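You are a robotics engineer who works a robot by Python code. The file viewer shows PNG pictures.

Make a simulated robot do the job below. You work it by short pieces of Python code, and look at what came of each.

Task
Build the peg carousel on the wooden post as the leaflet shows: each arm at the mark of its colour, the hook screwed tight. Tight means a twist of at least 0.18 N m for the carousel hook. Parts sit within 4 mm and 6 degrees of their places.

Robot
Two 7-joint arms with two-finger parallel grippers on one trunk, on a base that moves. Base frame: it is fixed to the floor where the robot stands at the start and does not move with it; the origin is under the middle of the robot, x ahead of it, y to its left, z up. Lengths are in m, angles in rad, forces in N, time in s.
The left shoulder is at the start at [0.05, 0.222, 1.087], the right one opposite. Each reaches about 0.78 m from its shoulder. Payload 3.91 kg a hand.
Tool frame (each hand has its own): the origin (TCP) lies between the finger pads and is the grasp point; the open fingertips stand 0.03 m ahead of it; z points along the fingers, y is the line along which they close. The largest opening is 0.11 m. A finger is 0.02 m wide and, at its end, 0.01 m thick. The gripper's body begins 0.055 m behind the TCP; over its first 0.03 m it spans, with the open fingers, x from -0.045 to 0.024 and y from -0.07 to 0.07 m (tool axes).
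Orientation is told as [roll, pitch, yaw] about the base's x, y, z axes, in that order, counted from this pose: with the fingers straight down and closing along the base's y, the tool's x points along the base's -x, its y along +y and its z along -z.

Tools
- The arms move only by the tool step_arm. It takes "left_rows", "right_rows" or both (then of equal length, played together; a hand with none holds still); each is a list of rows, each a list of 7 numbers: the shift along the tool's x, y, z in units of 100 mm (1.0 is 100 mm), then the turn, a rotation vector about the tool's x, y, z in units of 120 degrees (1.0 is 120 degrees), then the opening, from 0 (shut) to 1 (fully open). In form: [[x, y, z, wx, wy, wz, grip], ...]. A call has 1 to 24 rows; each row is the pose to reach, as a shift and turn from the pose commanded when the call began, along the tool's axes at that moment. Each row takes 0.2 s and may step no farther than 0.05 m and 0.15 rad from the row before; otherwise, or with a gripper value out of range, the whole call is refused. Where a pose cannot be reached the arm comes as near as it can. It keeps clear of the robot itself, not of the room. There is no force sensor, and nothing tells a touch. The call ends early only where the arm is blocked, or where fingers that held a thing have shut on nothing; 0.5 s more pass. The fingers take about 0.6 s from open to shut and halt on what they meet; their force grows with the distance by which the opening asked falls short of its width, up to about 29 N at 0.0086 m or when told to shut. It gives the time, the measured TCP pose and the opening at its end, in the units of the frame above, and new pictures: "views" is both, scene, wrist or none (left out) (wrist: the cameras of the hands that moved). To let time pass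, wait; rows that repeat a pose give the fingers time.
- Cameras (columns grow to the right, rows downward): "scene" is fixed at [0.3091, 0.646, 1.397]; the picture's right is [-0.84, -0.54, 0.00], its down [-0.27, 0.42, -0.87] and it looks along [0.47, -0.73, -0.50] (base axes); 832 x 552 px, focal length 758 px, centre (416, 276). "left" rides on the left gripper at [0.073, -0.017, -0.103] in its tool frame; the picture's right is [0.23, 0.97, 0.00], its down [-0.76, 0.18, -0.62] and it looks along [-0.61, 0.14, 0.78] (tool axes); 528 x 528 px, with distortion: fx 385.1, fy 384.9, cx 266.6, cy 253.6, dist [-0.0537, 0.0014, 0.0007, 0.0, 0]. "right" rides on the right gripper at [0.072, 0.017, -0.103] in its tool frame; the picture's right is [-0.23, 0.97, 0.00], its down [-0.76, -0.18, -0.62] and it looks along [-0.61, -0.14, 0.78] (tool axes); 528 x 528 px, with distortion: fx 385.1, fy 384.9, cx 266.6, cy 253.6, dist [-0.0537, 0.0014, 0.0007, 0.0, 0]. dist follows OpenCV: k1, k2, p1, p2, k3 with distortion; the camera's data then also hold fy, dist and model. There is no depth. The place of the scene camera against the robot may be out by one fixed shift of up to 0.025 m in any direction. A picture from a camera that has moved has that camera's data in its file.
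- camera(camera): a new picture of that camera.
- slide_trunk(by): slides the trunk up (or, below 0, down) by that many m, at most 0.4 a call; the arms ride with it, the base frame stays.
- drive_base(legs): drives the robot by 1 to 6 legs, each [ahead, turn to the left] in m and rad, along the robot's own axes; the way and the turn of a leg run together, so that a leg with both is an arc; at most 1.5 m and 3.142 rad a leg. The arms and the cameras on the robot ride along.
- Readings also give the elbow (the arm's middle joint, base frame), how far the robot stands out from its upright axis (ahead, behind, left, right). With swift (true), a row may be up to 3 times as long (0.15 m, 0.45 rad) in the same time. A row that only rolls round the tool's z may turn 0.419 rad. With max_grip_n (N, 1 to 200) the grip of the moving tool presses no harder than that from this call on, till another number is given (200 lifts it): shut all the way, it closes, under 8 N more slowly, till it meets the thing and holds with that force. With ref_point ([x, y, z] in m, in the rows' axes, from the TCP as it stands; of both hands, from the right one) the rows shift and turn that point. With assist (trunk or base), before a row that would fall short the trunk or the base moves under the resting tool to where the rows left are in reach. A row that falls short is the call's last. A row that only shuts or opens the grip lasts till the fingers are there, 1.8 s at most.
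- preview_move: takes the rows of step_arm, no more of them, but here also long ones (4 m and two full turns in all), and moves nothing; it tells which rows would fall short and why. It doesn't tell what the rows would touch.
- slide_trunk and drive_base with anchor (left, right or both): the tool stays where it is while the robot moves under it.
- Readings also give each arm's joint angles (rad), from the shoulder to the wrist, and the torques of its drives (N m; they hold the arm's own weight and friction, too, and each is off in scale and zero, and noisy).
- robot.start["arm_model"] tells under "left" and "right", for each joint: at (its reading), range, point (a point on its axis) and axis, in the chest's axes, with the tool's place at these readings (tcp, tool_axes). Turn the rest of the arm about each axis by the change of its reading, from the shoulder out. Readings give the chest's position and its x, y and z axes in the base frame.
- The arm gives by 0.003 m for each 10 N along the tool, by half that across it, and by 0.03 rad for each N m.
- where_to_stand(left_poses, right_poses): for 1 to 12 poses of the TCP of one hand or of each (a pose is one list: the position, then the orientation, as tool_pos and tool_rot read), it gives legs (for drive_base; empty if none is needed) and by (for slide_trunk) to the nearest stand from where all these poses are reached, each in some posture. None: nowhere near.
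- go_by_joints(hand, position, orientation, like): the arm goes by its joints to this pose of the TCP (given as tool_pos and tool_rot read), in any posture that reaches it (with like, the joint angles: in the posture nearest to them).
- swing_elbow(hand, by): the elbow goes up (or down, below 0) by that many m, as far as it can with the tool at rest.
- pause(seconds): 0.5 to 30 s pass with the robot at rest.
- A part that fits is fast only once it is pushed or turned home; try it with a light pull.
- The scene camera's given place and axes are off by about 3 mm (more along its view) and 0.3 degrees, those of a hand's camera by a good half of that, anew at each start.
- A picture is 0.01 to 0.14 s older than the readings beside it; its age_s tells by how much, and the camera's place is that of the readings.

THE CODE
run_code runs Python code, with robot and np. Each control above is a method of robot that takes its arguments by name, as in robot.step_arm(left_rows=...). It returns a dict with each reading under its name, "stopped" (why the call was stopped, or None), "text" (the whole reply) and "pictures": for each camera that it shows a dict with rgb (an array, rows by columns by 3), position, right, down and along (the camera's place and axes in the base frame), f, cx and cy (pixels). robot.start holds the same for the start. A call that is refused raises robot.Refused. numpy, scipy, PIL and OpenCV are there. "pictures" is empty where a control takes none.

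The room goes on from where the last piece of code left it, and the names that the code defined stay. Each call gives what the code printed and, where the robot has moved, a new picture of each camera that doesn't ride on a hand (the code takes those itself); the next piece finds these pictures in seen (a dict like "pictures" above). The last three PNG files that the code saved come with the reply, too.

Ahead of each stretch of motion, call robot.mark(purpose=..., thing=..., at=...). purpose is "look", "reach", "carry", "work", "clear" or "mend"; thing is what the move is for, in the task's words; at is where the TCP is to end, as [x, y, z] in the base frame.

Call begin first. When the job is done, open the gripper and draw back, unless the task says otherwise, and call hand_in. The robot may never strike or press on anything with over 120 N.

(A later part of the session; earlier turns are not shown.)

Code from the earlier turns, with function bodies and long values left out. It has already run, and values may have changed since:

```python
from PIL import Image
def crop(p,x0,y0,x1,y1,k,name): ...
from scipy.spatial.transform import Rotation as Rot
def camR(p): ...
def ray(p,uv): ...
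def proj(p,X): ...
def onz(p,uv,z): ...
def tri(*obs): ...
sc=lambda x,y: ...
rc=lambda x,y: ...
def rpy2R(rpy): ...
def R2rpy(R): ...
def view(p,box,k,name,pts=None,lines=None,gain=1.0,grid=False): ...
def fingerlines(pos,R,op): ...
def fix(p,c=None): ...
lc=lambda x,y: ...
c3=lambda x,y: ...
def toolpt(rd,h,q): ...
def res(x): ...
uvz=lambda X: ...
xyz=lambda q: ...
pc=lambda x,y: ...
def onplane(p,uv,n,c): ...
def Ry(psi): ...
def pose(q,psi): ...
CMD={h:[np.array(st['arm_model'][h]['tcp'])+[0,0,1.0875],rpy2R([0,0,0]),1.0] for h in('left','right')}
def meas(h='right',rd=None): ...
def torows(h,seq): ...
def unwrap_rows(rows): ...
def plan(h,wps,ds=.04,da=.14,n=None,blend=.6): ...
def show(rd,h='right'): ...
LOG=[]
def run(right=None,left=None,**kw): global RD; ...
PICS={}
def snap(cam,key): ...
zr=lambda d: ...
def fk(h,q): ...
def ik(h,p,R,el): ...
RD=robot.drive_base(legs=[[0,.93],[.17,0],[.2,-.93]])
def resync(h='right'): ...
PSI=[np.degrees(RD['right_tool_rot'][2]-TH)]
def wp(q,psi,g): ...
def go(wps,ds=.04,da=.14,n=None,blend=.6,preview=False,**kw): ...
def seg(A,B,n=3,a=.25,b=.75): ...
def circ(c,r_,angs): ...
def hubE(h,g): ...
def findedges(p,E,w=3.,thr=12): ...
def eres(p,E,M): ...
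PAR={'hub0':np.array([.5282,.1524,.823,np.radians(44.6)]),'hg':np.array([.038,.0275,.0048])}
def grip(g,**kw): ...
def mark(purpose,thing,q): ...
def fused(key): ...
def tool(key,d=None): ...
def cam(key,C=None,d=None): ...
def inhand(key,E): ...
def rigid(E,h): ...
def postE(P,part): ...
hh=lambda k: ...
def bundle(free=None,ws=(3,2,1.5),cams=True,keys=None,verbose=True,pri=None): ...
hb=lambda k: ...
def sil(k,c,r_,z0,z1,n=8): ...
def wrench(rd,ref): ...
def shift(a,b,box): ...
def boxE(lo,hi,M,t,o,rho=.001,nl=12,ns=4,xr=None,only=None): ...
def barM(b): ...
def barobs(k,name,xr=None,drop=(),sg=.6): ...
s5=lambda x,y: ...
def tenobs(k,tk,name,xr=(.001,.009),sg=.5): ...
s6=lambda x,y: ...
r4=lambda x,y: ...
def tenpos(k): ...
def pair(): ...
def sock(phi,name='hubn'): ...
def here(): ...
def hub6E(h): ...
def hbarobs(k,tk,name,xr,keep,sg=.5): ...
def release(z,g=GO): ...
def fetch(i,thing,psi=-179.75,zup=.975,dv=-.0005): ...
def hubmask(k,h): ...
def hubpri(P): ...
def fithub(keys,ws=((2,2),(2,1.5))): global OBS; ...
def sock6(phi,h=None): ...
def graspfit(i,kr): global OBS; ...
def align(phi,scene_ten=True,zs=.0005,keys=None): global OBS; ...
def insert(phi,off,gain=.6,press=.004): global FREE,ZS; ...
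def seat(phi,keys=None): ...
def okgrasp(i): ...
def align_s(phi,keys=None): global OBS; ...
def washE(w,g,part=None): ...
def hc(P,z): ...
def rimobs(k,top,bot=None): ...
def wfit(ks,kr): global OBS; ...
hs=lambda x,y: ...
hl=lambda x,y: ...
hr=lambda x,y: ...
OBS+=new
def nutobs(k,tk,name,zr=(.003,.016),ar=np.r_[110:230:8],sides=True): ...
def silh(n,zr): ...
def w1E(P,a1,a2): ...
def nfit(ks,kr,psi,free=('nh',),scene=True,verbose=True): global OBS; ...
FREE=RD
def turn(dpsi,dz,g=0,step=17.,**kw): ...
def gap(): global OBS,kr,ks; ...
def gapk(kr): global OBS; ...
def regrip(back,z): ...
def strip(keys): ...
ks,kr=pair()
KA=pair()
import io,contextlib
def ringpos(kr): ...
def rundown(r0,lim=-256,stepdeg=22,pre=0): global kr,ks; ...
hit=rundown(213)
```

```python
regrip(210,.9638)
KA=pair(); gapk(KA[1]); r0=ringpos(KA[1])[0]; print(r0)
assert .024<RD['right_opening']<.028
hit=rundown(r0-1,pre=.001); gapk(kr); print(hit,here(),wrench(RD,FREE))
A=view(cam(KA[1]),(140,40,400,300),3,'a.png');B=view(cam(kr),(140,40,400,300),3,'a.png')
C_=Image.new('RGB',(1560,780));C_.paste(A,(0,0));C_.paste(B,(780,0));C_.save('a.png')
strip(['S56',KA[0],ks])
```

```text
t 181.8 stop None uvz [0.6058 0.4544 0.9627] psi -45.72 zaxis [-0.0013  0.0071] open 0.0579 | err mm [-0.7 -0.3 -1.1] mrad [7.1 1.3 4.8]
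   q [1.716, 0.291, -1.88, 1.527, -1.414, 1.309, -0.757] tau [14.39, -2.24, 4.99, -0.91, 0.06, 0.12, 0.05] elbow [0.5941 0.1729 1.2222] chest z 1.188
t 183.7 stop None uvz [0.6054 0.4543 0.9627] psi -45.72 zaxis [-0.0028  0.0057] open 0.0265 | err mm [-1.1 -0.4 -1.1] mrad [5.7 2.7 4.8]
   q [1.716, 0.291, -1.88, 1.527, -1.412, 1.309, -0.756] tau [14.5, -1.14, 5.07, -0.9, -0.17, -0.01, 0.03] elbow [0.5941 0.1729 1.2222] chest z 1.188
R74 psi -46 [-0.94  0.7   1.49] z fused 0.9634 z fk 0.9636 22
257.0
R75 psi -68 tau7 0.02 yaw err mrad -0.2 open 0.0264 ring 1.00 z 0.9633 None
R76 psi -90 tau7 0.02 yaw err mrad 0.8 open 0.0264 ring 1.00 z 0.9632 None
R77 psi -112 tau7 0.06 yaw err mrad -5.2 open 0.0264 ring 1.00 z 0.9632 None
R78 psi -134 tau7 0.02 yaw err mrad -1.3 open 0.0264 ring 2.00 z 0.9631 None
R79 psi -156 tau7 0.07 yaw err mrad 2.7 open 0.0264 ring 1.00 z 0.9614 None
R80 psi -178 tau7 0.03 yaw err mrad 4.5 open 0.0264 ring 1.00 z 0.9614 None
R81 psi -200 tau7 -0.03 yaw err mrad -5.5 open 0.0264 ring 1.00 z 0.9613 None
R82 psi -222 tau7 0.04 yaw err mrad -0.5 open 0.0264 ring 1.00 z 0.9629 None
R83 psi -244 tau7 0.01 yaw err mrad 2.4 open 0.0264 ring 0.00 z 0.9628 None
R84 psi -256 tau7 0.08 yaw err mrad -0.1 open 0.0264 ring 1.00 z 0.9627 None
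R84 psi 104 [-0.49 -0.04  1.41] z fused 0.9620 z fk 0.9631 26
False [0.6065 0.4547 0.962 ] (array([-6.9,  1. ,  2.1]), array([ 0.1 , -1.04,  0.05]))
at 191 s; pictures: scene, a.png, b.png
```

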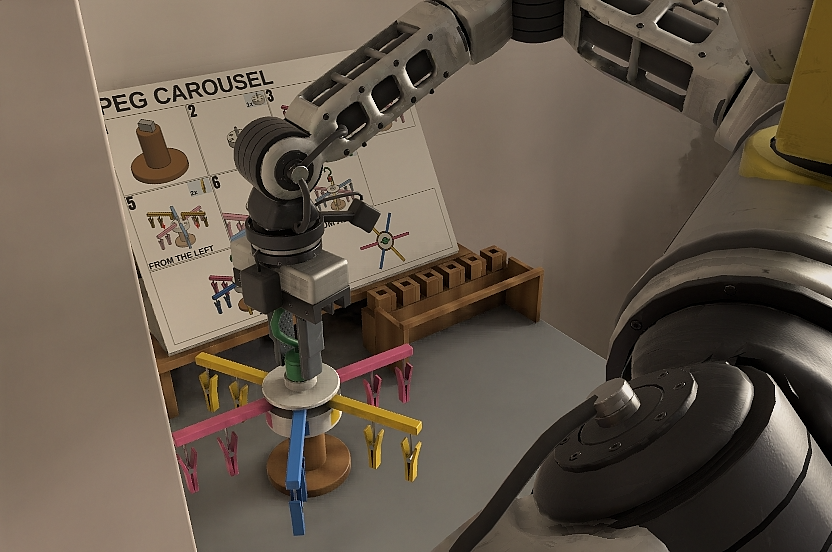

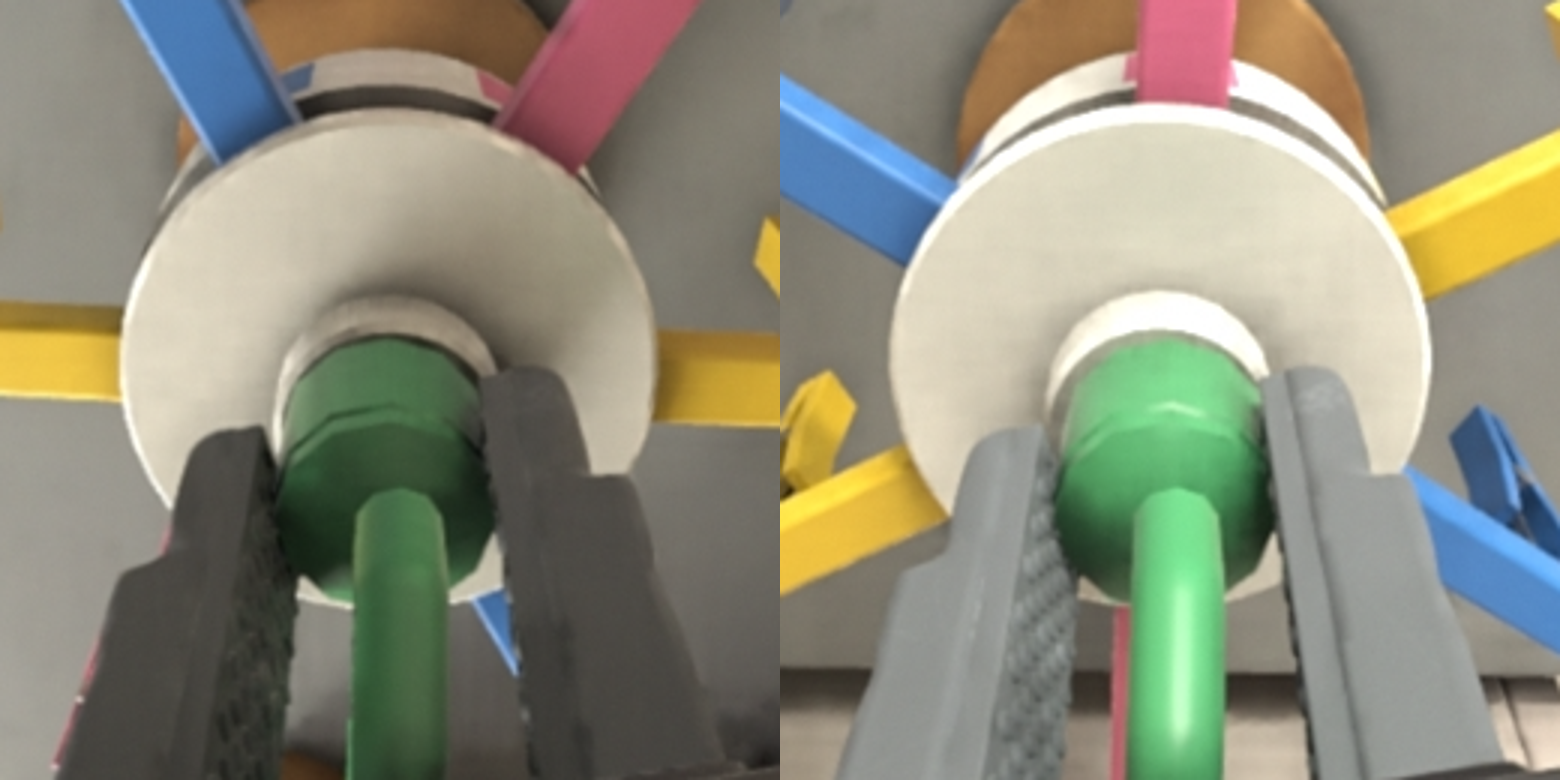

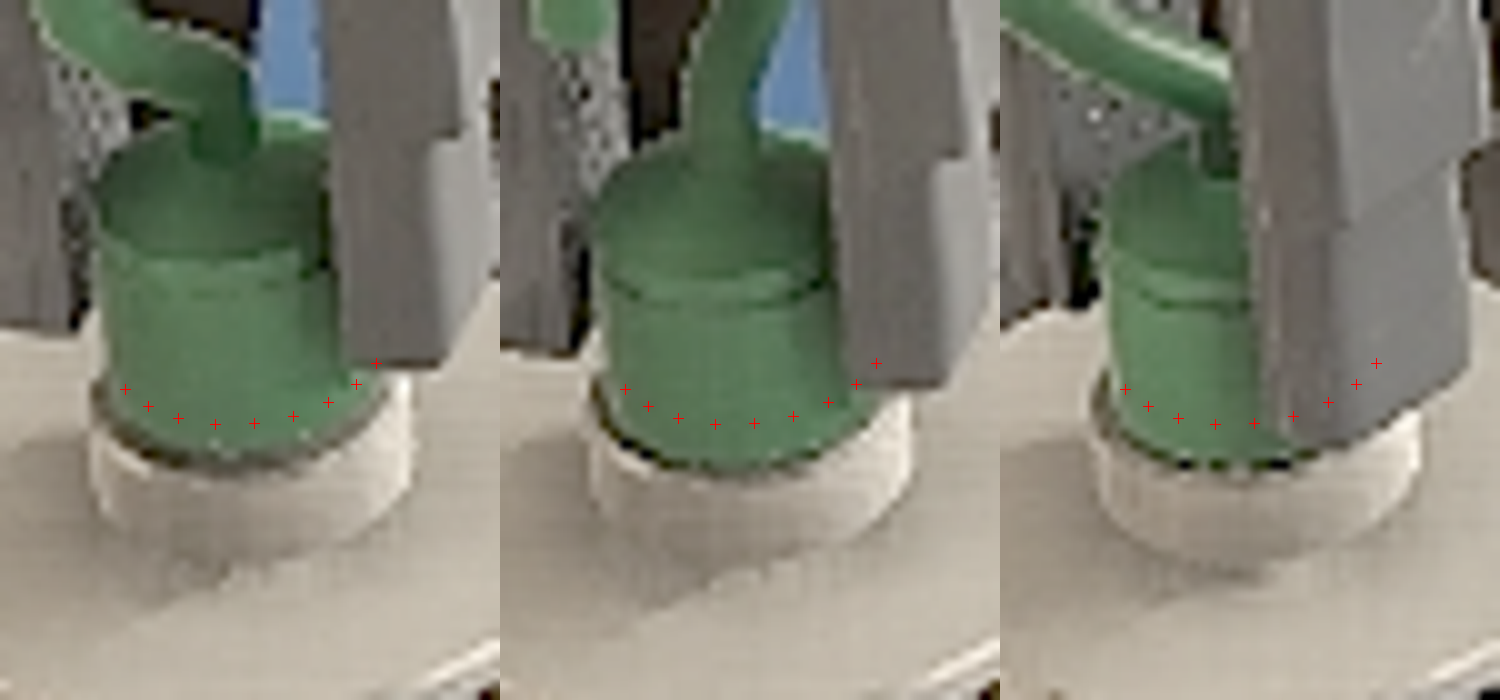

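```python
regrip(180,.9630)
KA=pair(); gapk(KA[1]); r0=ringpos(KA[1])[0]; print(r0)
assert .024<RD['right_opening']<.028
hit=rundown(r0-1,pre=.0012,stepdeg=15); gapk(kr); print(hit,here(),wrench(RD,FREE))
def two(k1,k2):
    A=view(cam(k1),(140,40,400,300),3,'a.png');B=view(cam(k2),(140,40,400,300),3,'a.png')
    C_=Image.new('RGB',(1560,780));C_.paste(A,(0,0));C_.paste(B,(780,0));C_.save('a.png')
two(KA[1],kr)
view(cam(ks),(160,280,440,550),4,'b.png',gain=1.7)
```

```text
t 194.1 stop None uvz [0.6065 0.4546 0.9633] psi -75.63 zaxis [-0.0041 -0.    ] open 0.0579 | err mm [ 0.  -0.1  0.3] mrad [-0.   4.1  6.4]
   q [1.735, 0.279, -1.908, 1.522, -1.389, 1.293, -0.237] tau [14.05, -1.99, 4.99, -0.92, -0.05, 0.01, 0.06] elbow [0.5892 0.1786 1.2272] chest z 1.1882
t 196.0 stop None uvz [0.606  0.4545 0.9631] psi -75.63 zaxis [-0.0041 -0.    ] open 0.0268 | err mm [-0.5 -0.2  0.1] mrad [-0.   4.1  6.4]
   q [1.735, 0.279, -1.908, 1.522, -1.389, 1.293, -0.236] tau [14.76, -0.9, 5.17, -0.73, -0.18, 0.09, 0.03] elbow [0.5919 0.1762 1.2305] chest z 1.1882
R85 psi -76 [-0.89  1.86  2.05] z fused 0.9630 z fk 0.9633 26
260.0
R86 psi -91 tau7 0.04 yaw err mrad 1.2 open 0.0267 ring 0.00 z 0.963 None
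R87 psi -106 tau7 0.09 yaw err mrad 2.0 open 0.0267 ring 0.00 z 0.963 None
R88 psi -121 tau7 0.17 yaw err mrad 6.8 open 0.0267 ring -1.00 z 0.9629 None
R88 psi -121 [0.51 2.47 3.36] z fused 0.9632 z fk 0.9620 24
True [0.6065 0.4547 0.9616] (array([-3.2, -1. ,  4. ]), array([ 0.09, -0.53,  0.13]))
at 198 s; pictures: scene, a.png, b.png
```

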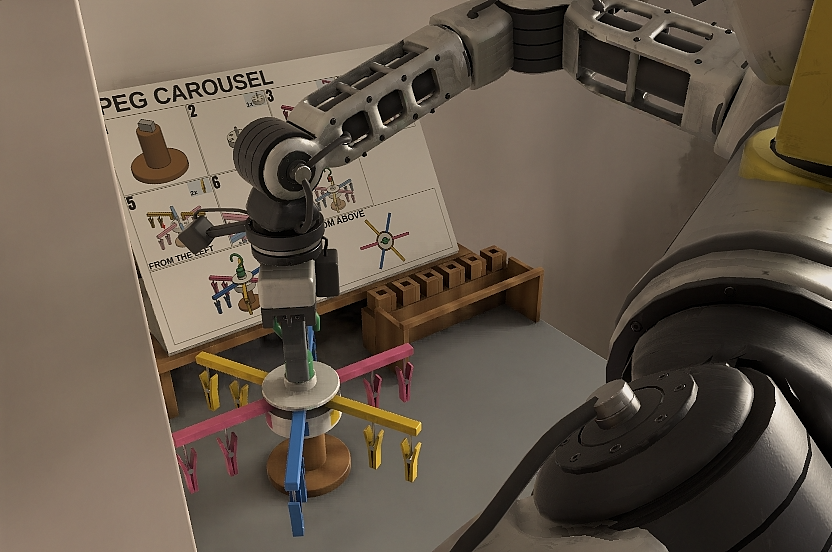

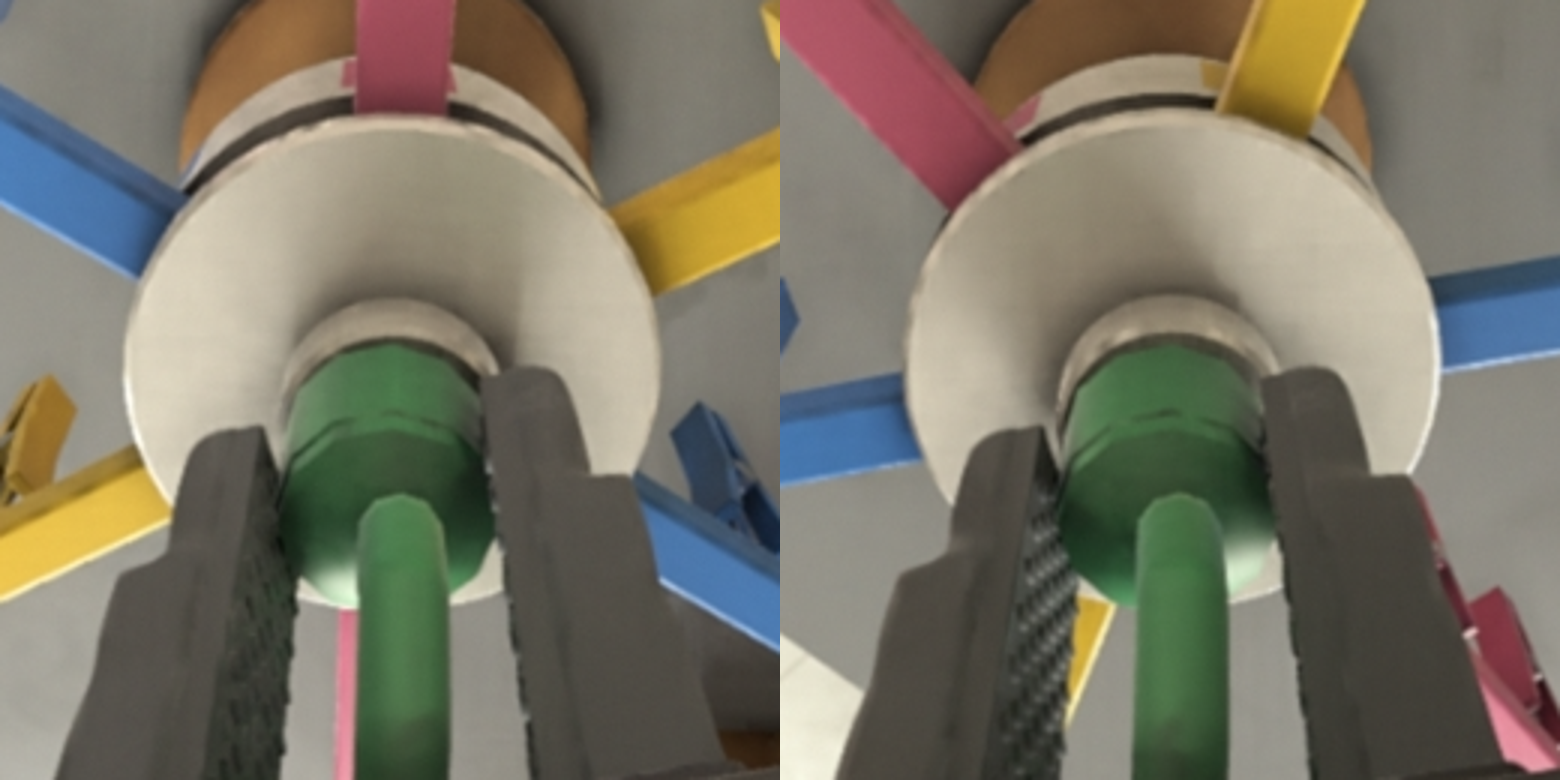

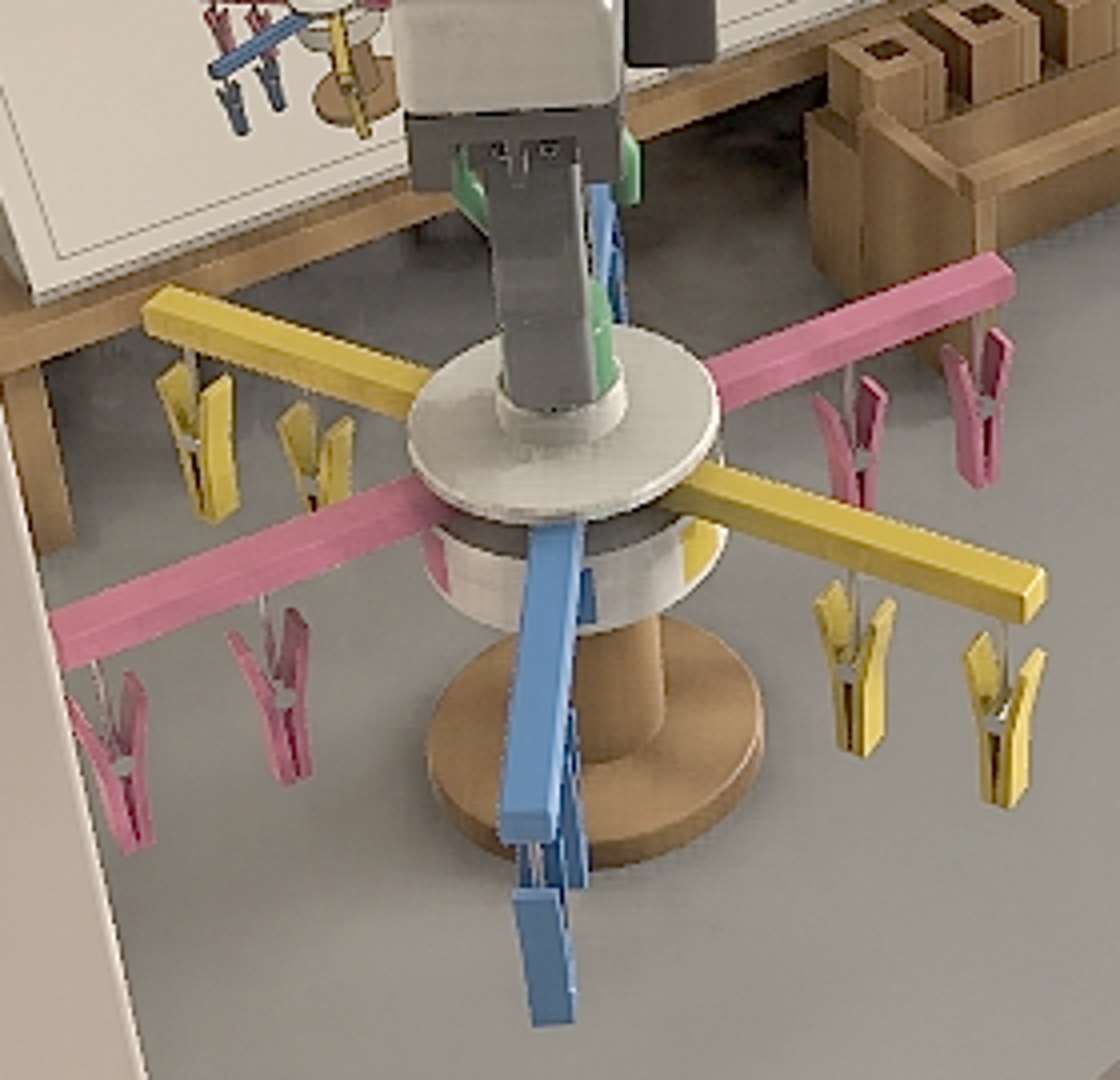

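```python
fr=[rd['right_joint torques'][6] for rd,c in LOG if rd['time_s']<136]; print('free',np.mean(fr),np.std(fr))
for i in range(6):
    with contextlib.redirect_stdout(io.StringIO()): turn(-8,0,step=4.1,max_grip_n=22)
    ks,kr=pair(); p,R=meas(); ye=Rot.from_matrix(R@CMD['right'][1].T).as_rotvec()[2]; t7=RD['right_joint torques'][6]
    print(kr,PSI[0],'tau7',t7,'yaw err %.1f'%(ye*1e3),'open',RD['right_opening'],'ring',ringpos(kr)[0]-r0,'post',shift('S88',ks,(312,452,356,500)),'blue tip',shift('S88',ks,(282,470,303,500)))
    if t7>=.31 or ringpos(kr)[0]-r0<-6 or RD['stopped']: break
two(KA[1],kr)
```

```text
free -0.002608695652173913 0.0518820338039288
R89 -129 tau7 0.28 yaw err 7.5 open 0.0264 ring -2.0 post (array([ 0.  , -0.02], dtype=float32), 0.998) blue tip (array([-0.3 ,  0.17], dtype=float32), 0.92)
R90 -137 tau7 0.35 yaw err 8.1 open 0.0264 ring -2.0 post (array([ 0.01, -0.01], dtype=float32), 0.998) blue tip (array([-0.69, -0.1 ], dtype=float32), 0.88)
at 200 s; pictures: scene, a.png
```

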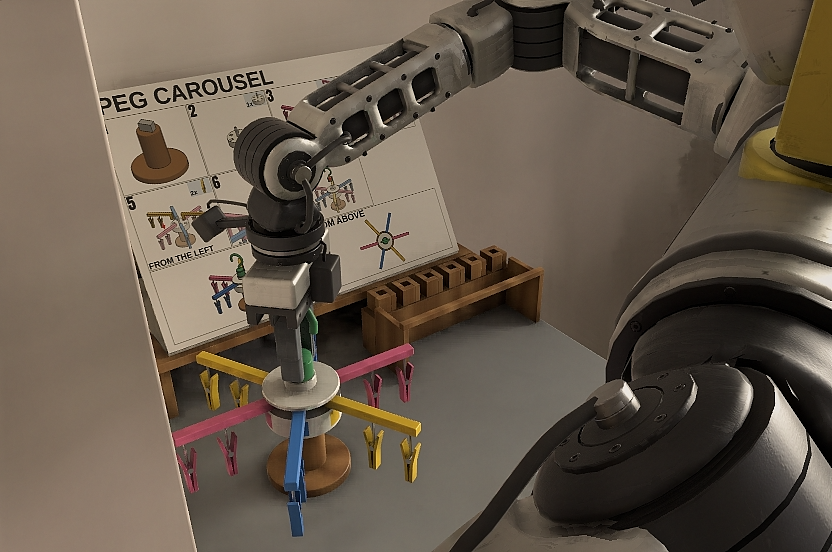

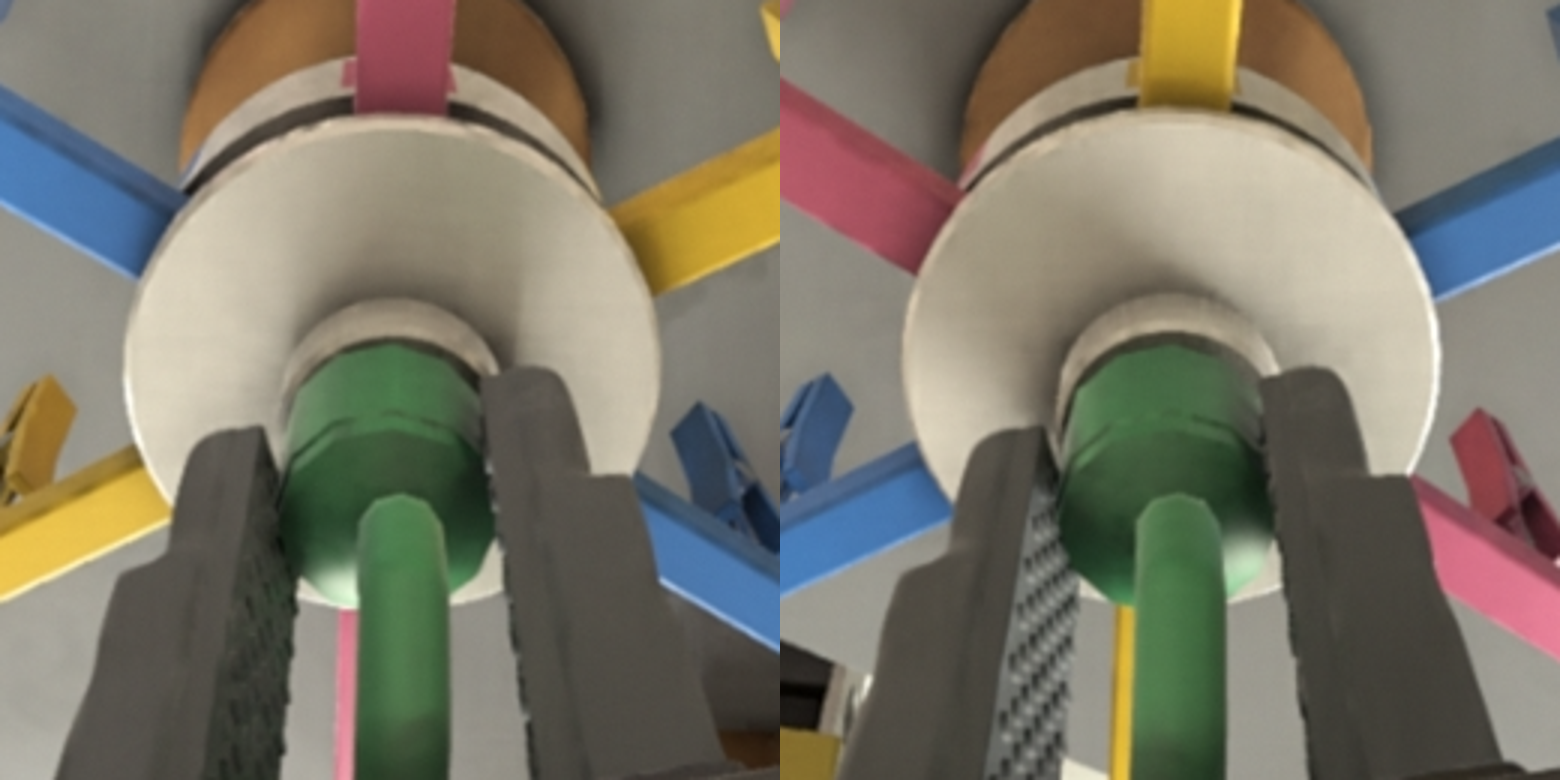

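```python
def armfit(keys,yaw0):
    global OBS
    OBS=[o for o in OBS if o[0] not in keys]; new=[]; nm=[]
    for i,ph in enumerate((90,150,210,270,330,30)):
        a=np.radians(ph+yaw0); n='a%d'%ph; nm.append(n); PAR[n]=np.array([.6058+.0222*np.cos(a),.4548+.0222*np.sin(a),.9073,a,0])
        for k in keys:
            if PICS[k]['name']=='scene': new.append(barobs(k,n,xr=(.035,.106),drop=[(1,0,0),(1,0,1),(2,0,0),(2,0,1)]))
            else: new.append(barobs(k,n,xr=(.03,.106),drop=[(1,0,0),(1,0,1),(2,0,0),(2,0,1)]))
    OBS+=new
    pri=[(lambda n:lambda P:np.r_[(P[n][0]-.6058-.0222*np.cos(P[n][3]))/.0004,(P[n][1]-.4548-.0222*np.sin(P[n][3]))/.0004,(P[n][2]-.9073)/.0004,P[n][4]/.02])(n) for n in nm]
    bundle(free=nm,cams='pose',keys=keys,ws=(4,3,2,1.5),verbose=False,pri=pri)
    for n,ph in zip(nm,(90,150,210,270,330,30)): print(n,'root',PAR[n][:3],'yaw %.2f'%(np.degrees(PAR[n][3])-ph),'droop %.2f'%np.degrees(PAR[n][4]))
    view(cam(keys[0]),(160,280,440,550),5,'b.png',gain=1.7,pts=xyz(np.vstack([o[1](PAR) for o in new if o[0]==keys[0]])[:,:3]))
armfit([ks,kr],-3.7); print(np.degrees(PAR['post'][2])-90)
```

```text
a90 root [0.6066 0.4765 0.9072] yaw -2.58 droop 0.24
a150 root [0.5869 0.4669 0.907 ] yaw -2.33 droop 0.08
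a210 root [0.5858 0.4444 0.9073] yaw -2.60 droop -0.12
a270 root [0.6046 0.433  0.9075] yaw -2.91 droop -0.53
a330 root [0.624  0.4422 0.9073] yaw -3.59 droop 1.01
a30 root [0.6261 0.4649 0.907 ] yaw -2.38 droop 0.20
0.5140876111768762
at 200 s; pictures: b.png
```

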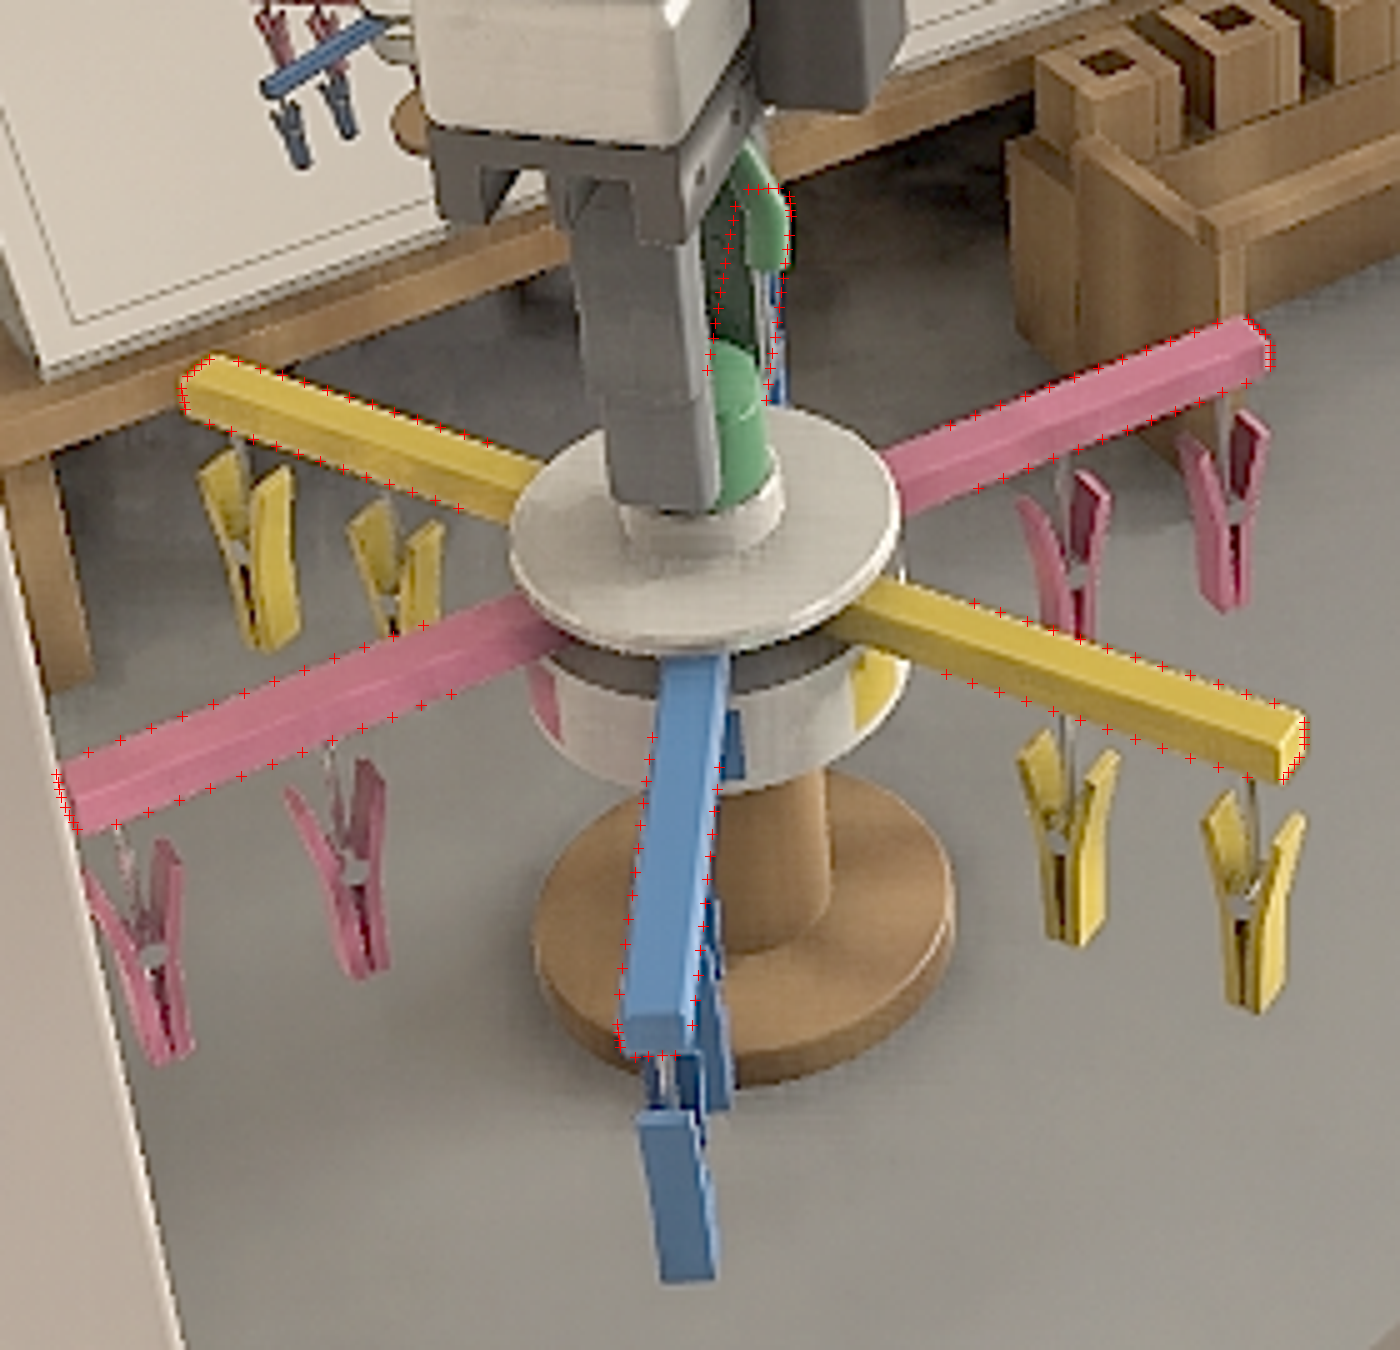

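```python
turn(3.9,.0008,step=2.0)
ks,kr=pair(); print(ringpos(kr)[0]-r0); armfit([ks,kr],0)
```

```text
t 200.2 stop None uvz [0.6058 0.4551 0.9623] psi -133.50 zaxis [0.0035 0.0022] open 0.0264 | err mm [-0.7  0.4 -0.1] mrad [ 2.2 -3.5 -7. ]
   q [1.782, 0.264, -1.97, 1.529, -1.344, 1.243, 0.768] tau [12.3, -1.47, 4.57, -0.75, -0.25, 0.03, -0.09] elbow [0.5872 0.1821 1.241 ] chest z 1.1866
-2.0
a90 root [0.6056 0.4769 0.9073] yaw 0.37 droop -0.53
a150 root [0.5868 0.4663 0.9071] yaw 0.32 droop -0.28
a210 root [0.5867 0.4439 0.9072] yaw 0.27 droop 0.78
a270 root [0.6059 0.4318 0.9071] yaw 0.41 droop 0.55
a330 root [0.6252 0.4441 0.9071] yaw 0.64 droop 0.39
a30 root [0.6245 0.4661 0.9074] yaw -0.00 droop -0.33
at 200 s; pictures: scene, b.png
```

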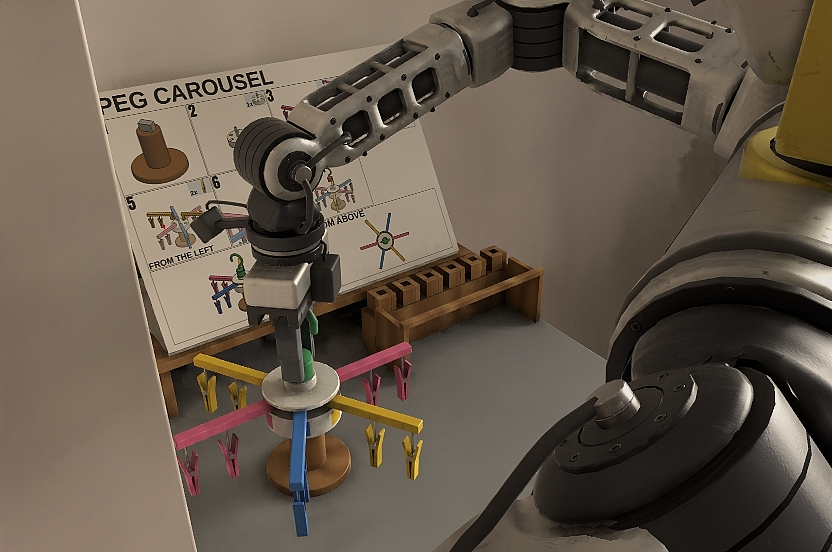

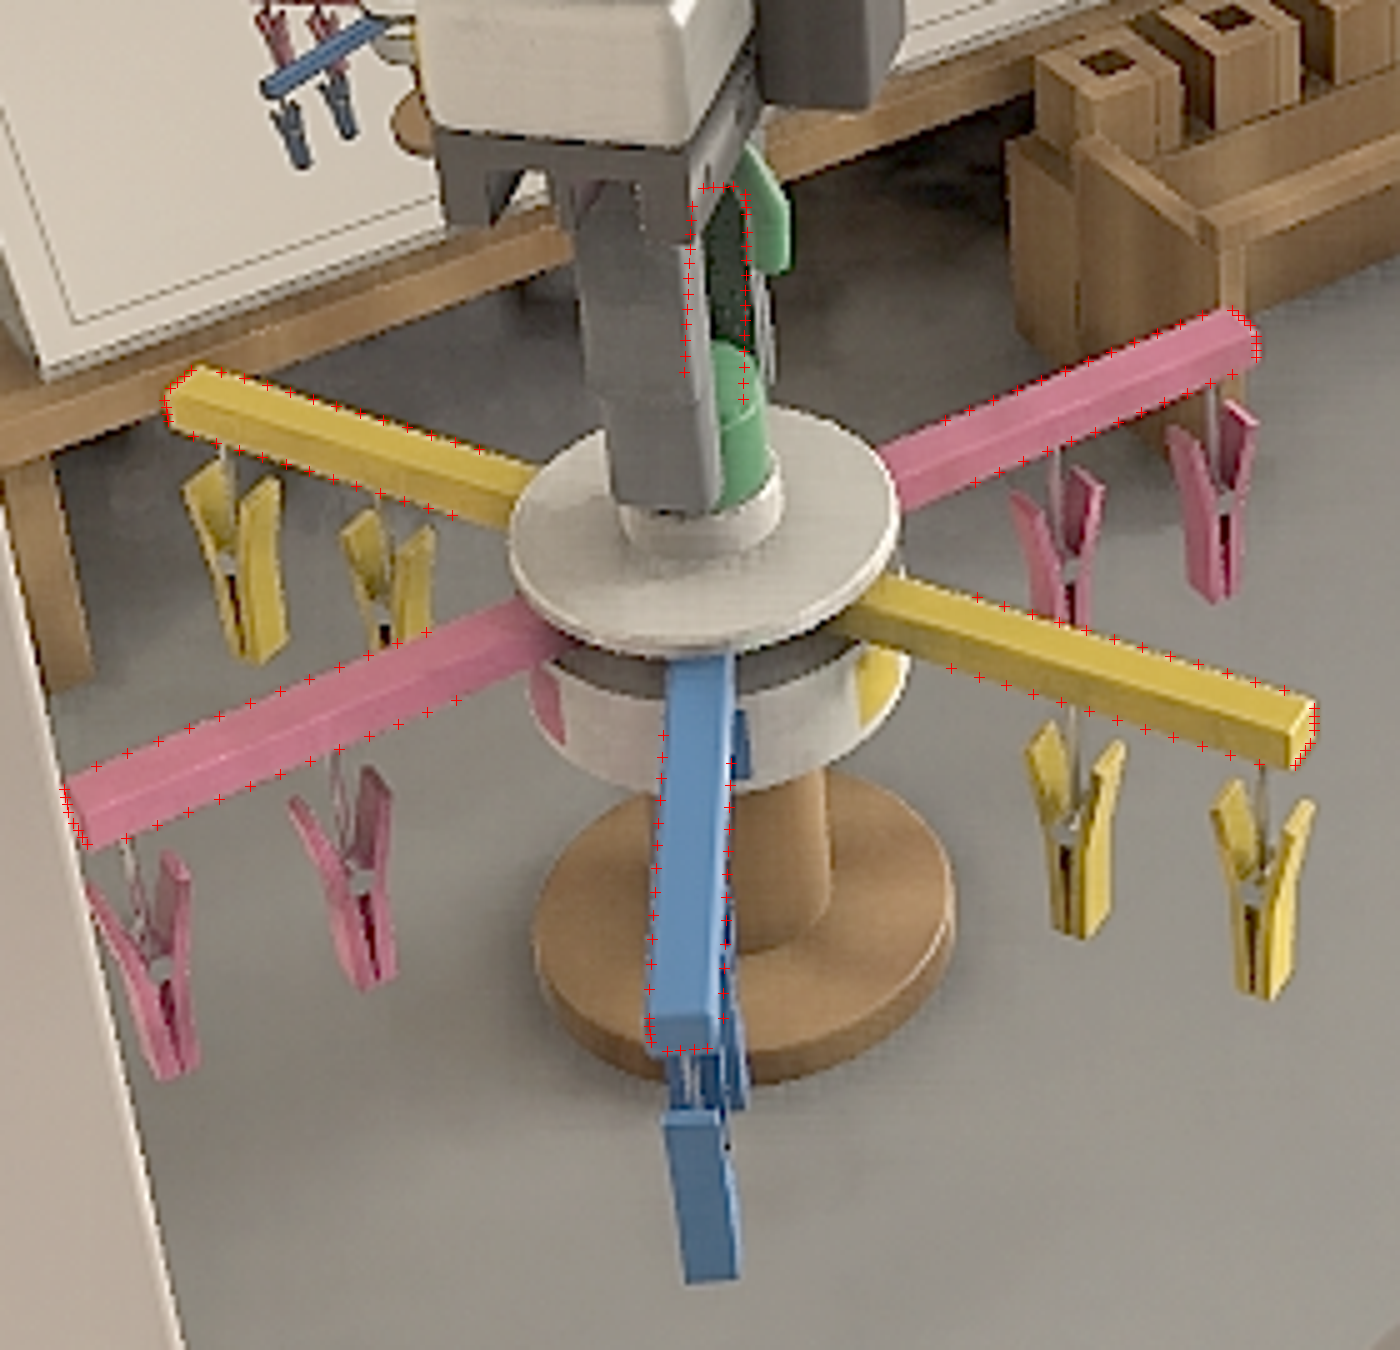

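```python
mark('clear','carousel hook',[.55,.26,1.08])
grip(.07/.11,max_grip_n=200); q=here()
go([([q[0],q[1],1.075],PSI[0],1),([.55,.26,1.08],PSI[0],1)],ds=.035)
ks,kr=pair(); armfit([ks],.3)
OBS=[o for o in OBS if o[0]!=ks]+[rimobs(ks,np.r_[108:136:3,165:198:3],np.r_[110:138:3,165:200:3])]
bundle(free=['hc'],cams=False,keys=[ks],verbose=False); print('hub',PAR['hc'],'post',PAR['post'][:2])
print('post',shift('S0',ks,(312,462,356,500)),'leaflet',shift('S0',ks,(110,110,240,260)),'rack',shift('S40',ks,(368,272,440,315)))
view(cam(ks),(160,230,440,550),4.5,'a.png',gain=1.6)
```

```text
t 200.8 stop None uvz [0.6051 0.4545 0.9608] psi -133.21 zaxis [0.0007 0.0007] open 0.0697 | err mm [-1.4 -0.2 -1.6] mrad [ 0.7 -0.7 -2. ]
   q [1.778, 0.264, -1.972, 1.529, -1.346, 1.241, 0.764] tau [14.62, -1.82, 5.06, -1.2, 0.0, 0.24, 0.05] elbow [0.5883 0.1825 1.2388] chest z 1.1865
t 203.4 stop None uvz [0.5505 0.2596 1.0788] psi -133.04 zaxis [0.0014 0.0015] open 0.1101 | err mm [ 0.5 -0.4 -1.2] mrad [ 1.5 -1.4  1. ]
   q [2.133, 0.963, -1.888, 2.222, -1.232, 1.504, 0.773] tau [9.32, -5.17, 4.63, -2.15, 0.03, 0.23, 0.01] elbow [ 0.5373 -0.0282  1.2841] chest z 1.1868
a90 root [0.6055 0.4771 0.9072] yaw 0.69 droop 0.32
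a150 root [0.5864 0.4656 0.9073] yaw 0.93 droop 0.48
a210 root [0.5867 0.4434 0.9072] yaw 0.95 droop 0.26
a270 root [0.606  0.4326 0.9072] yaw 0.80 droop 0.01
a330 root [0.6252 0.444  0.9073] yaw 0.89 droop -0.12
a30 root [0.6248 0.4663 0.9072] yaw 0.99 droop -0.01
hub [0.6052 0.4552] post [0.6049 0.4551]
post (array([ 0.08, -0.06], dtype=float32), 0.988) leaflet (array([ 0.01, -0.01], dtype=float32), 0.989) rack (array([0.01, 0.01], dtype=float32), 0.984)
at 203 s; pictures: scene, b.png, a.png
```

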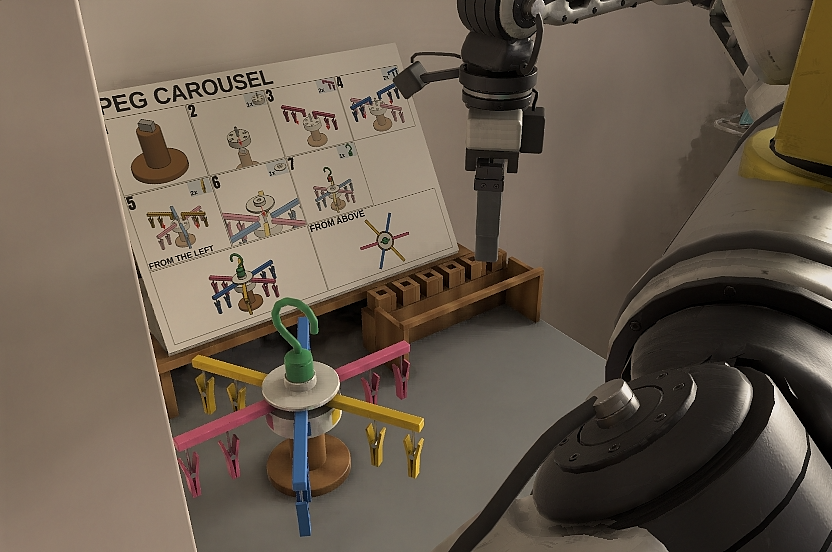

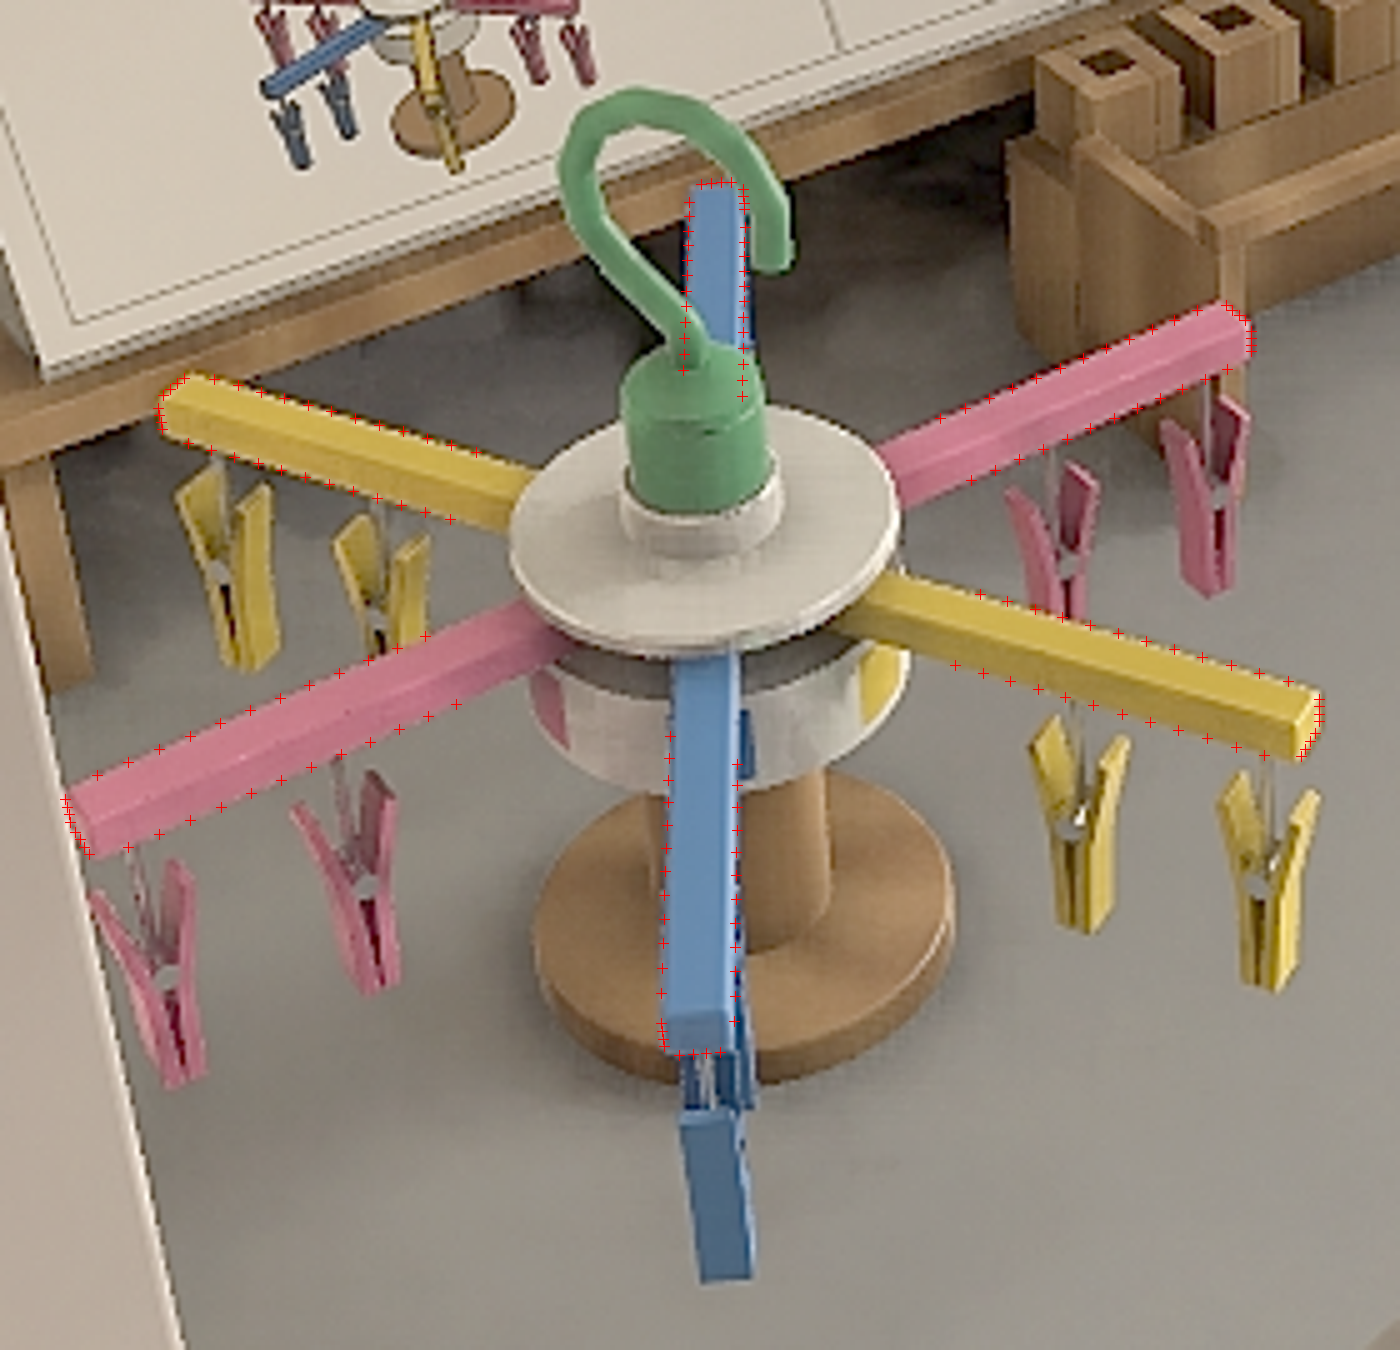

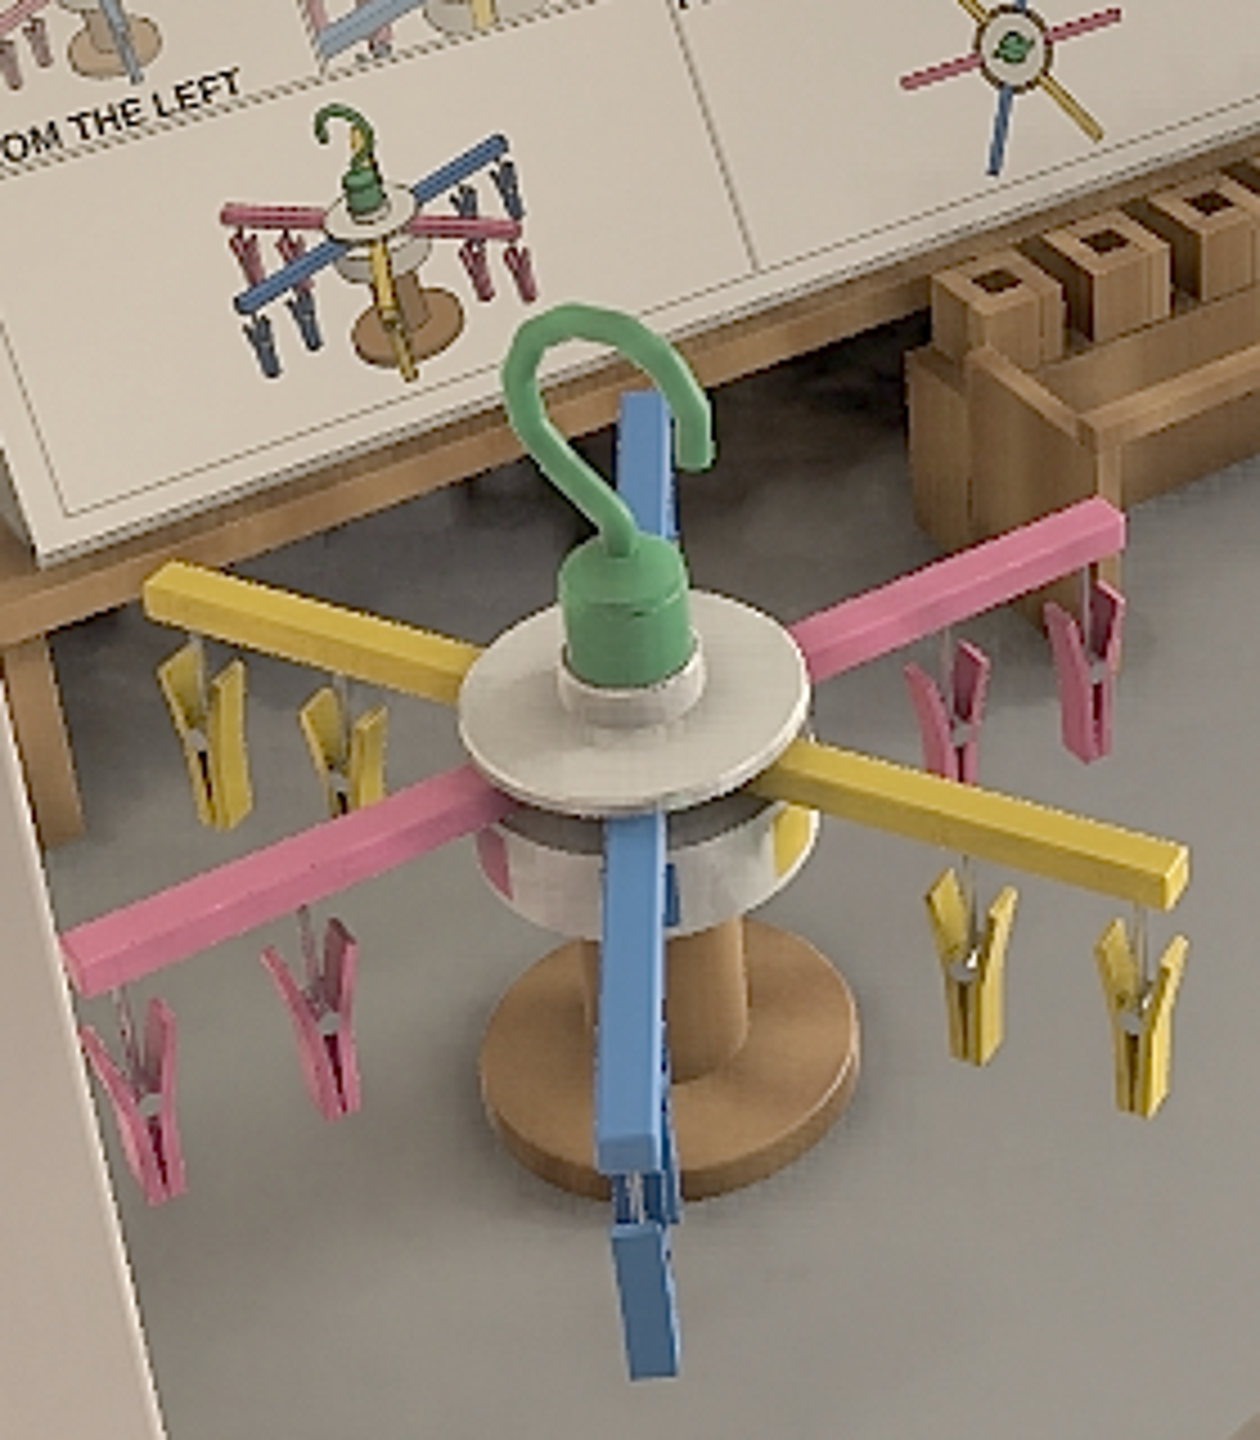

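Request:
hand_in()

```text
Handed in.
```

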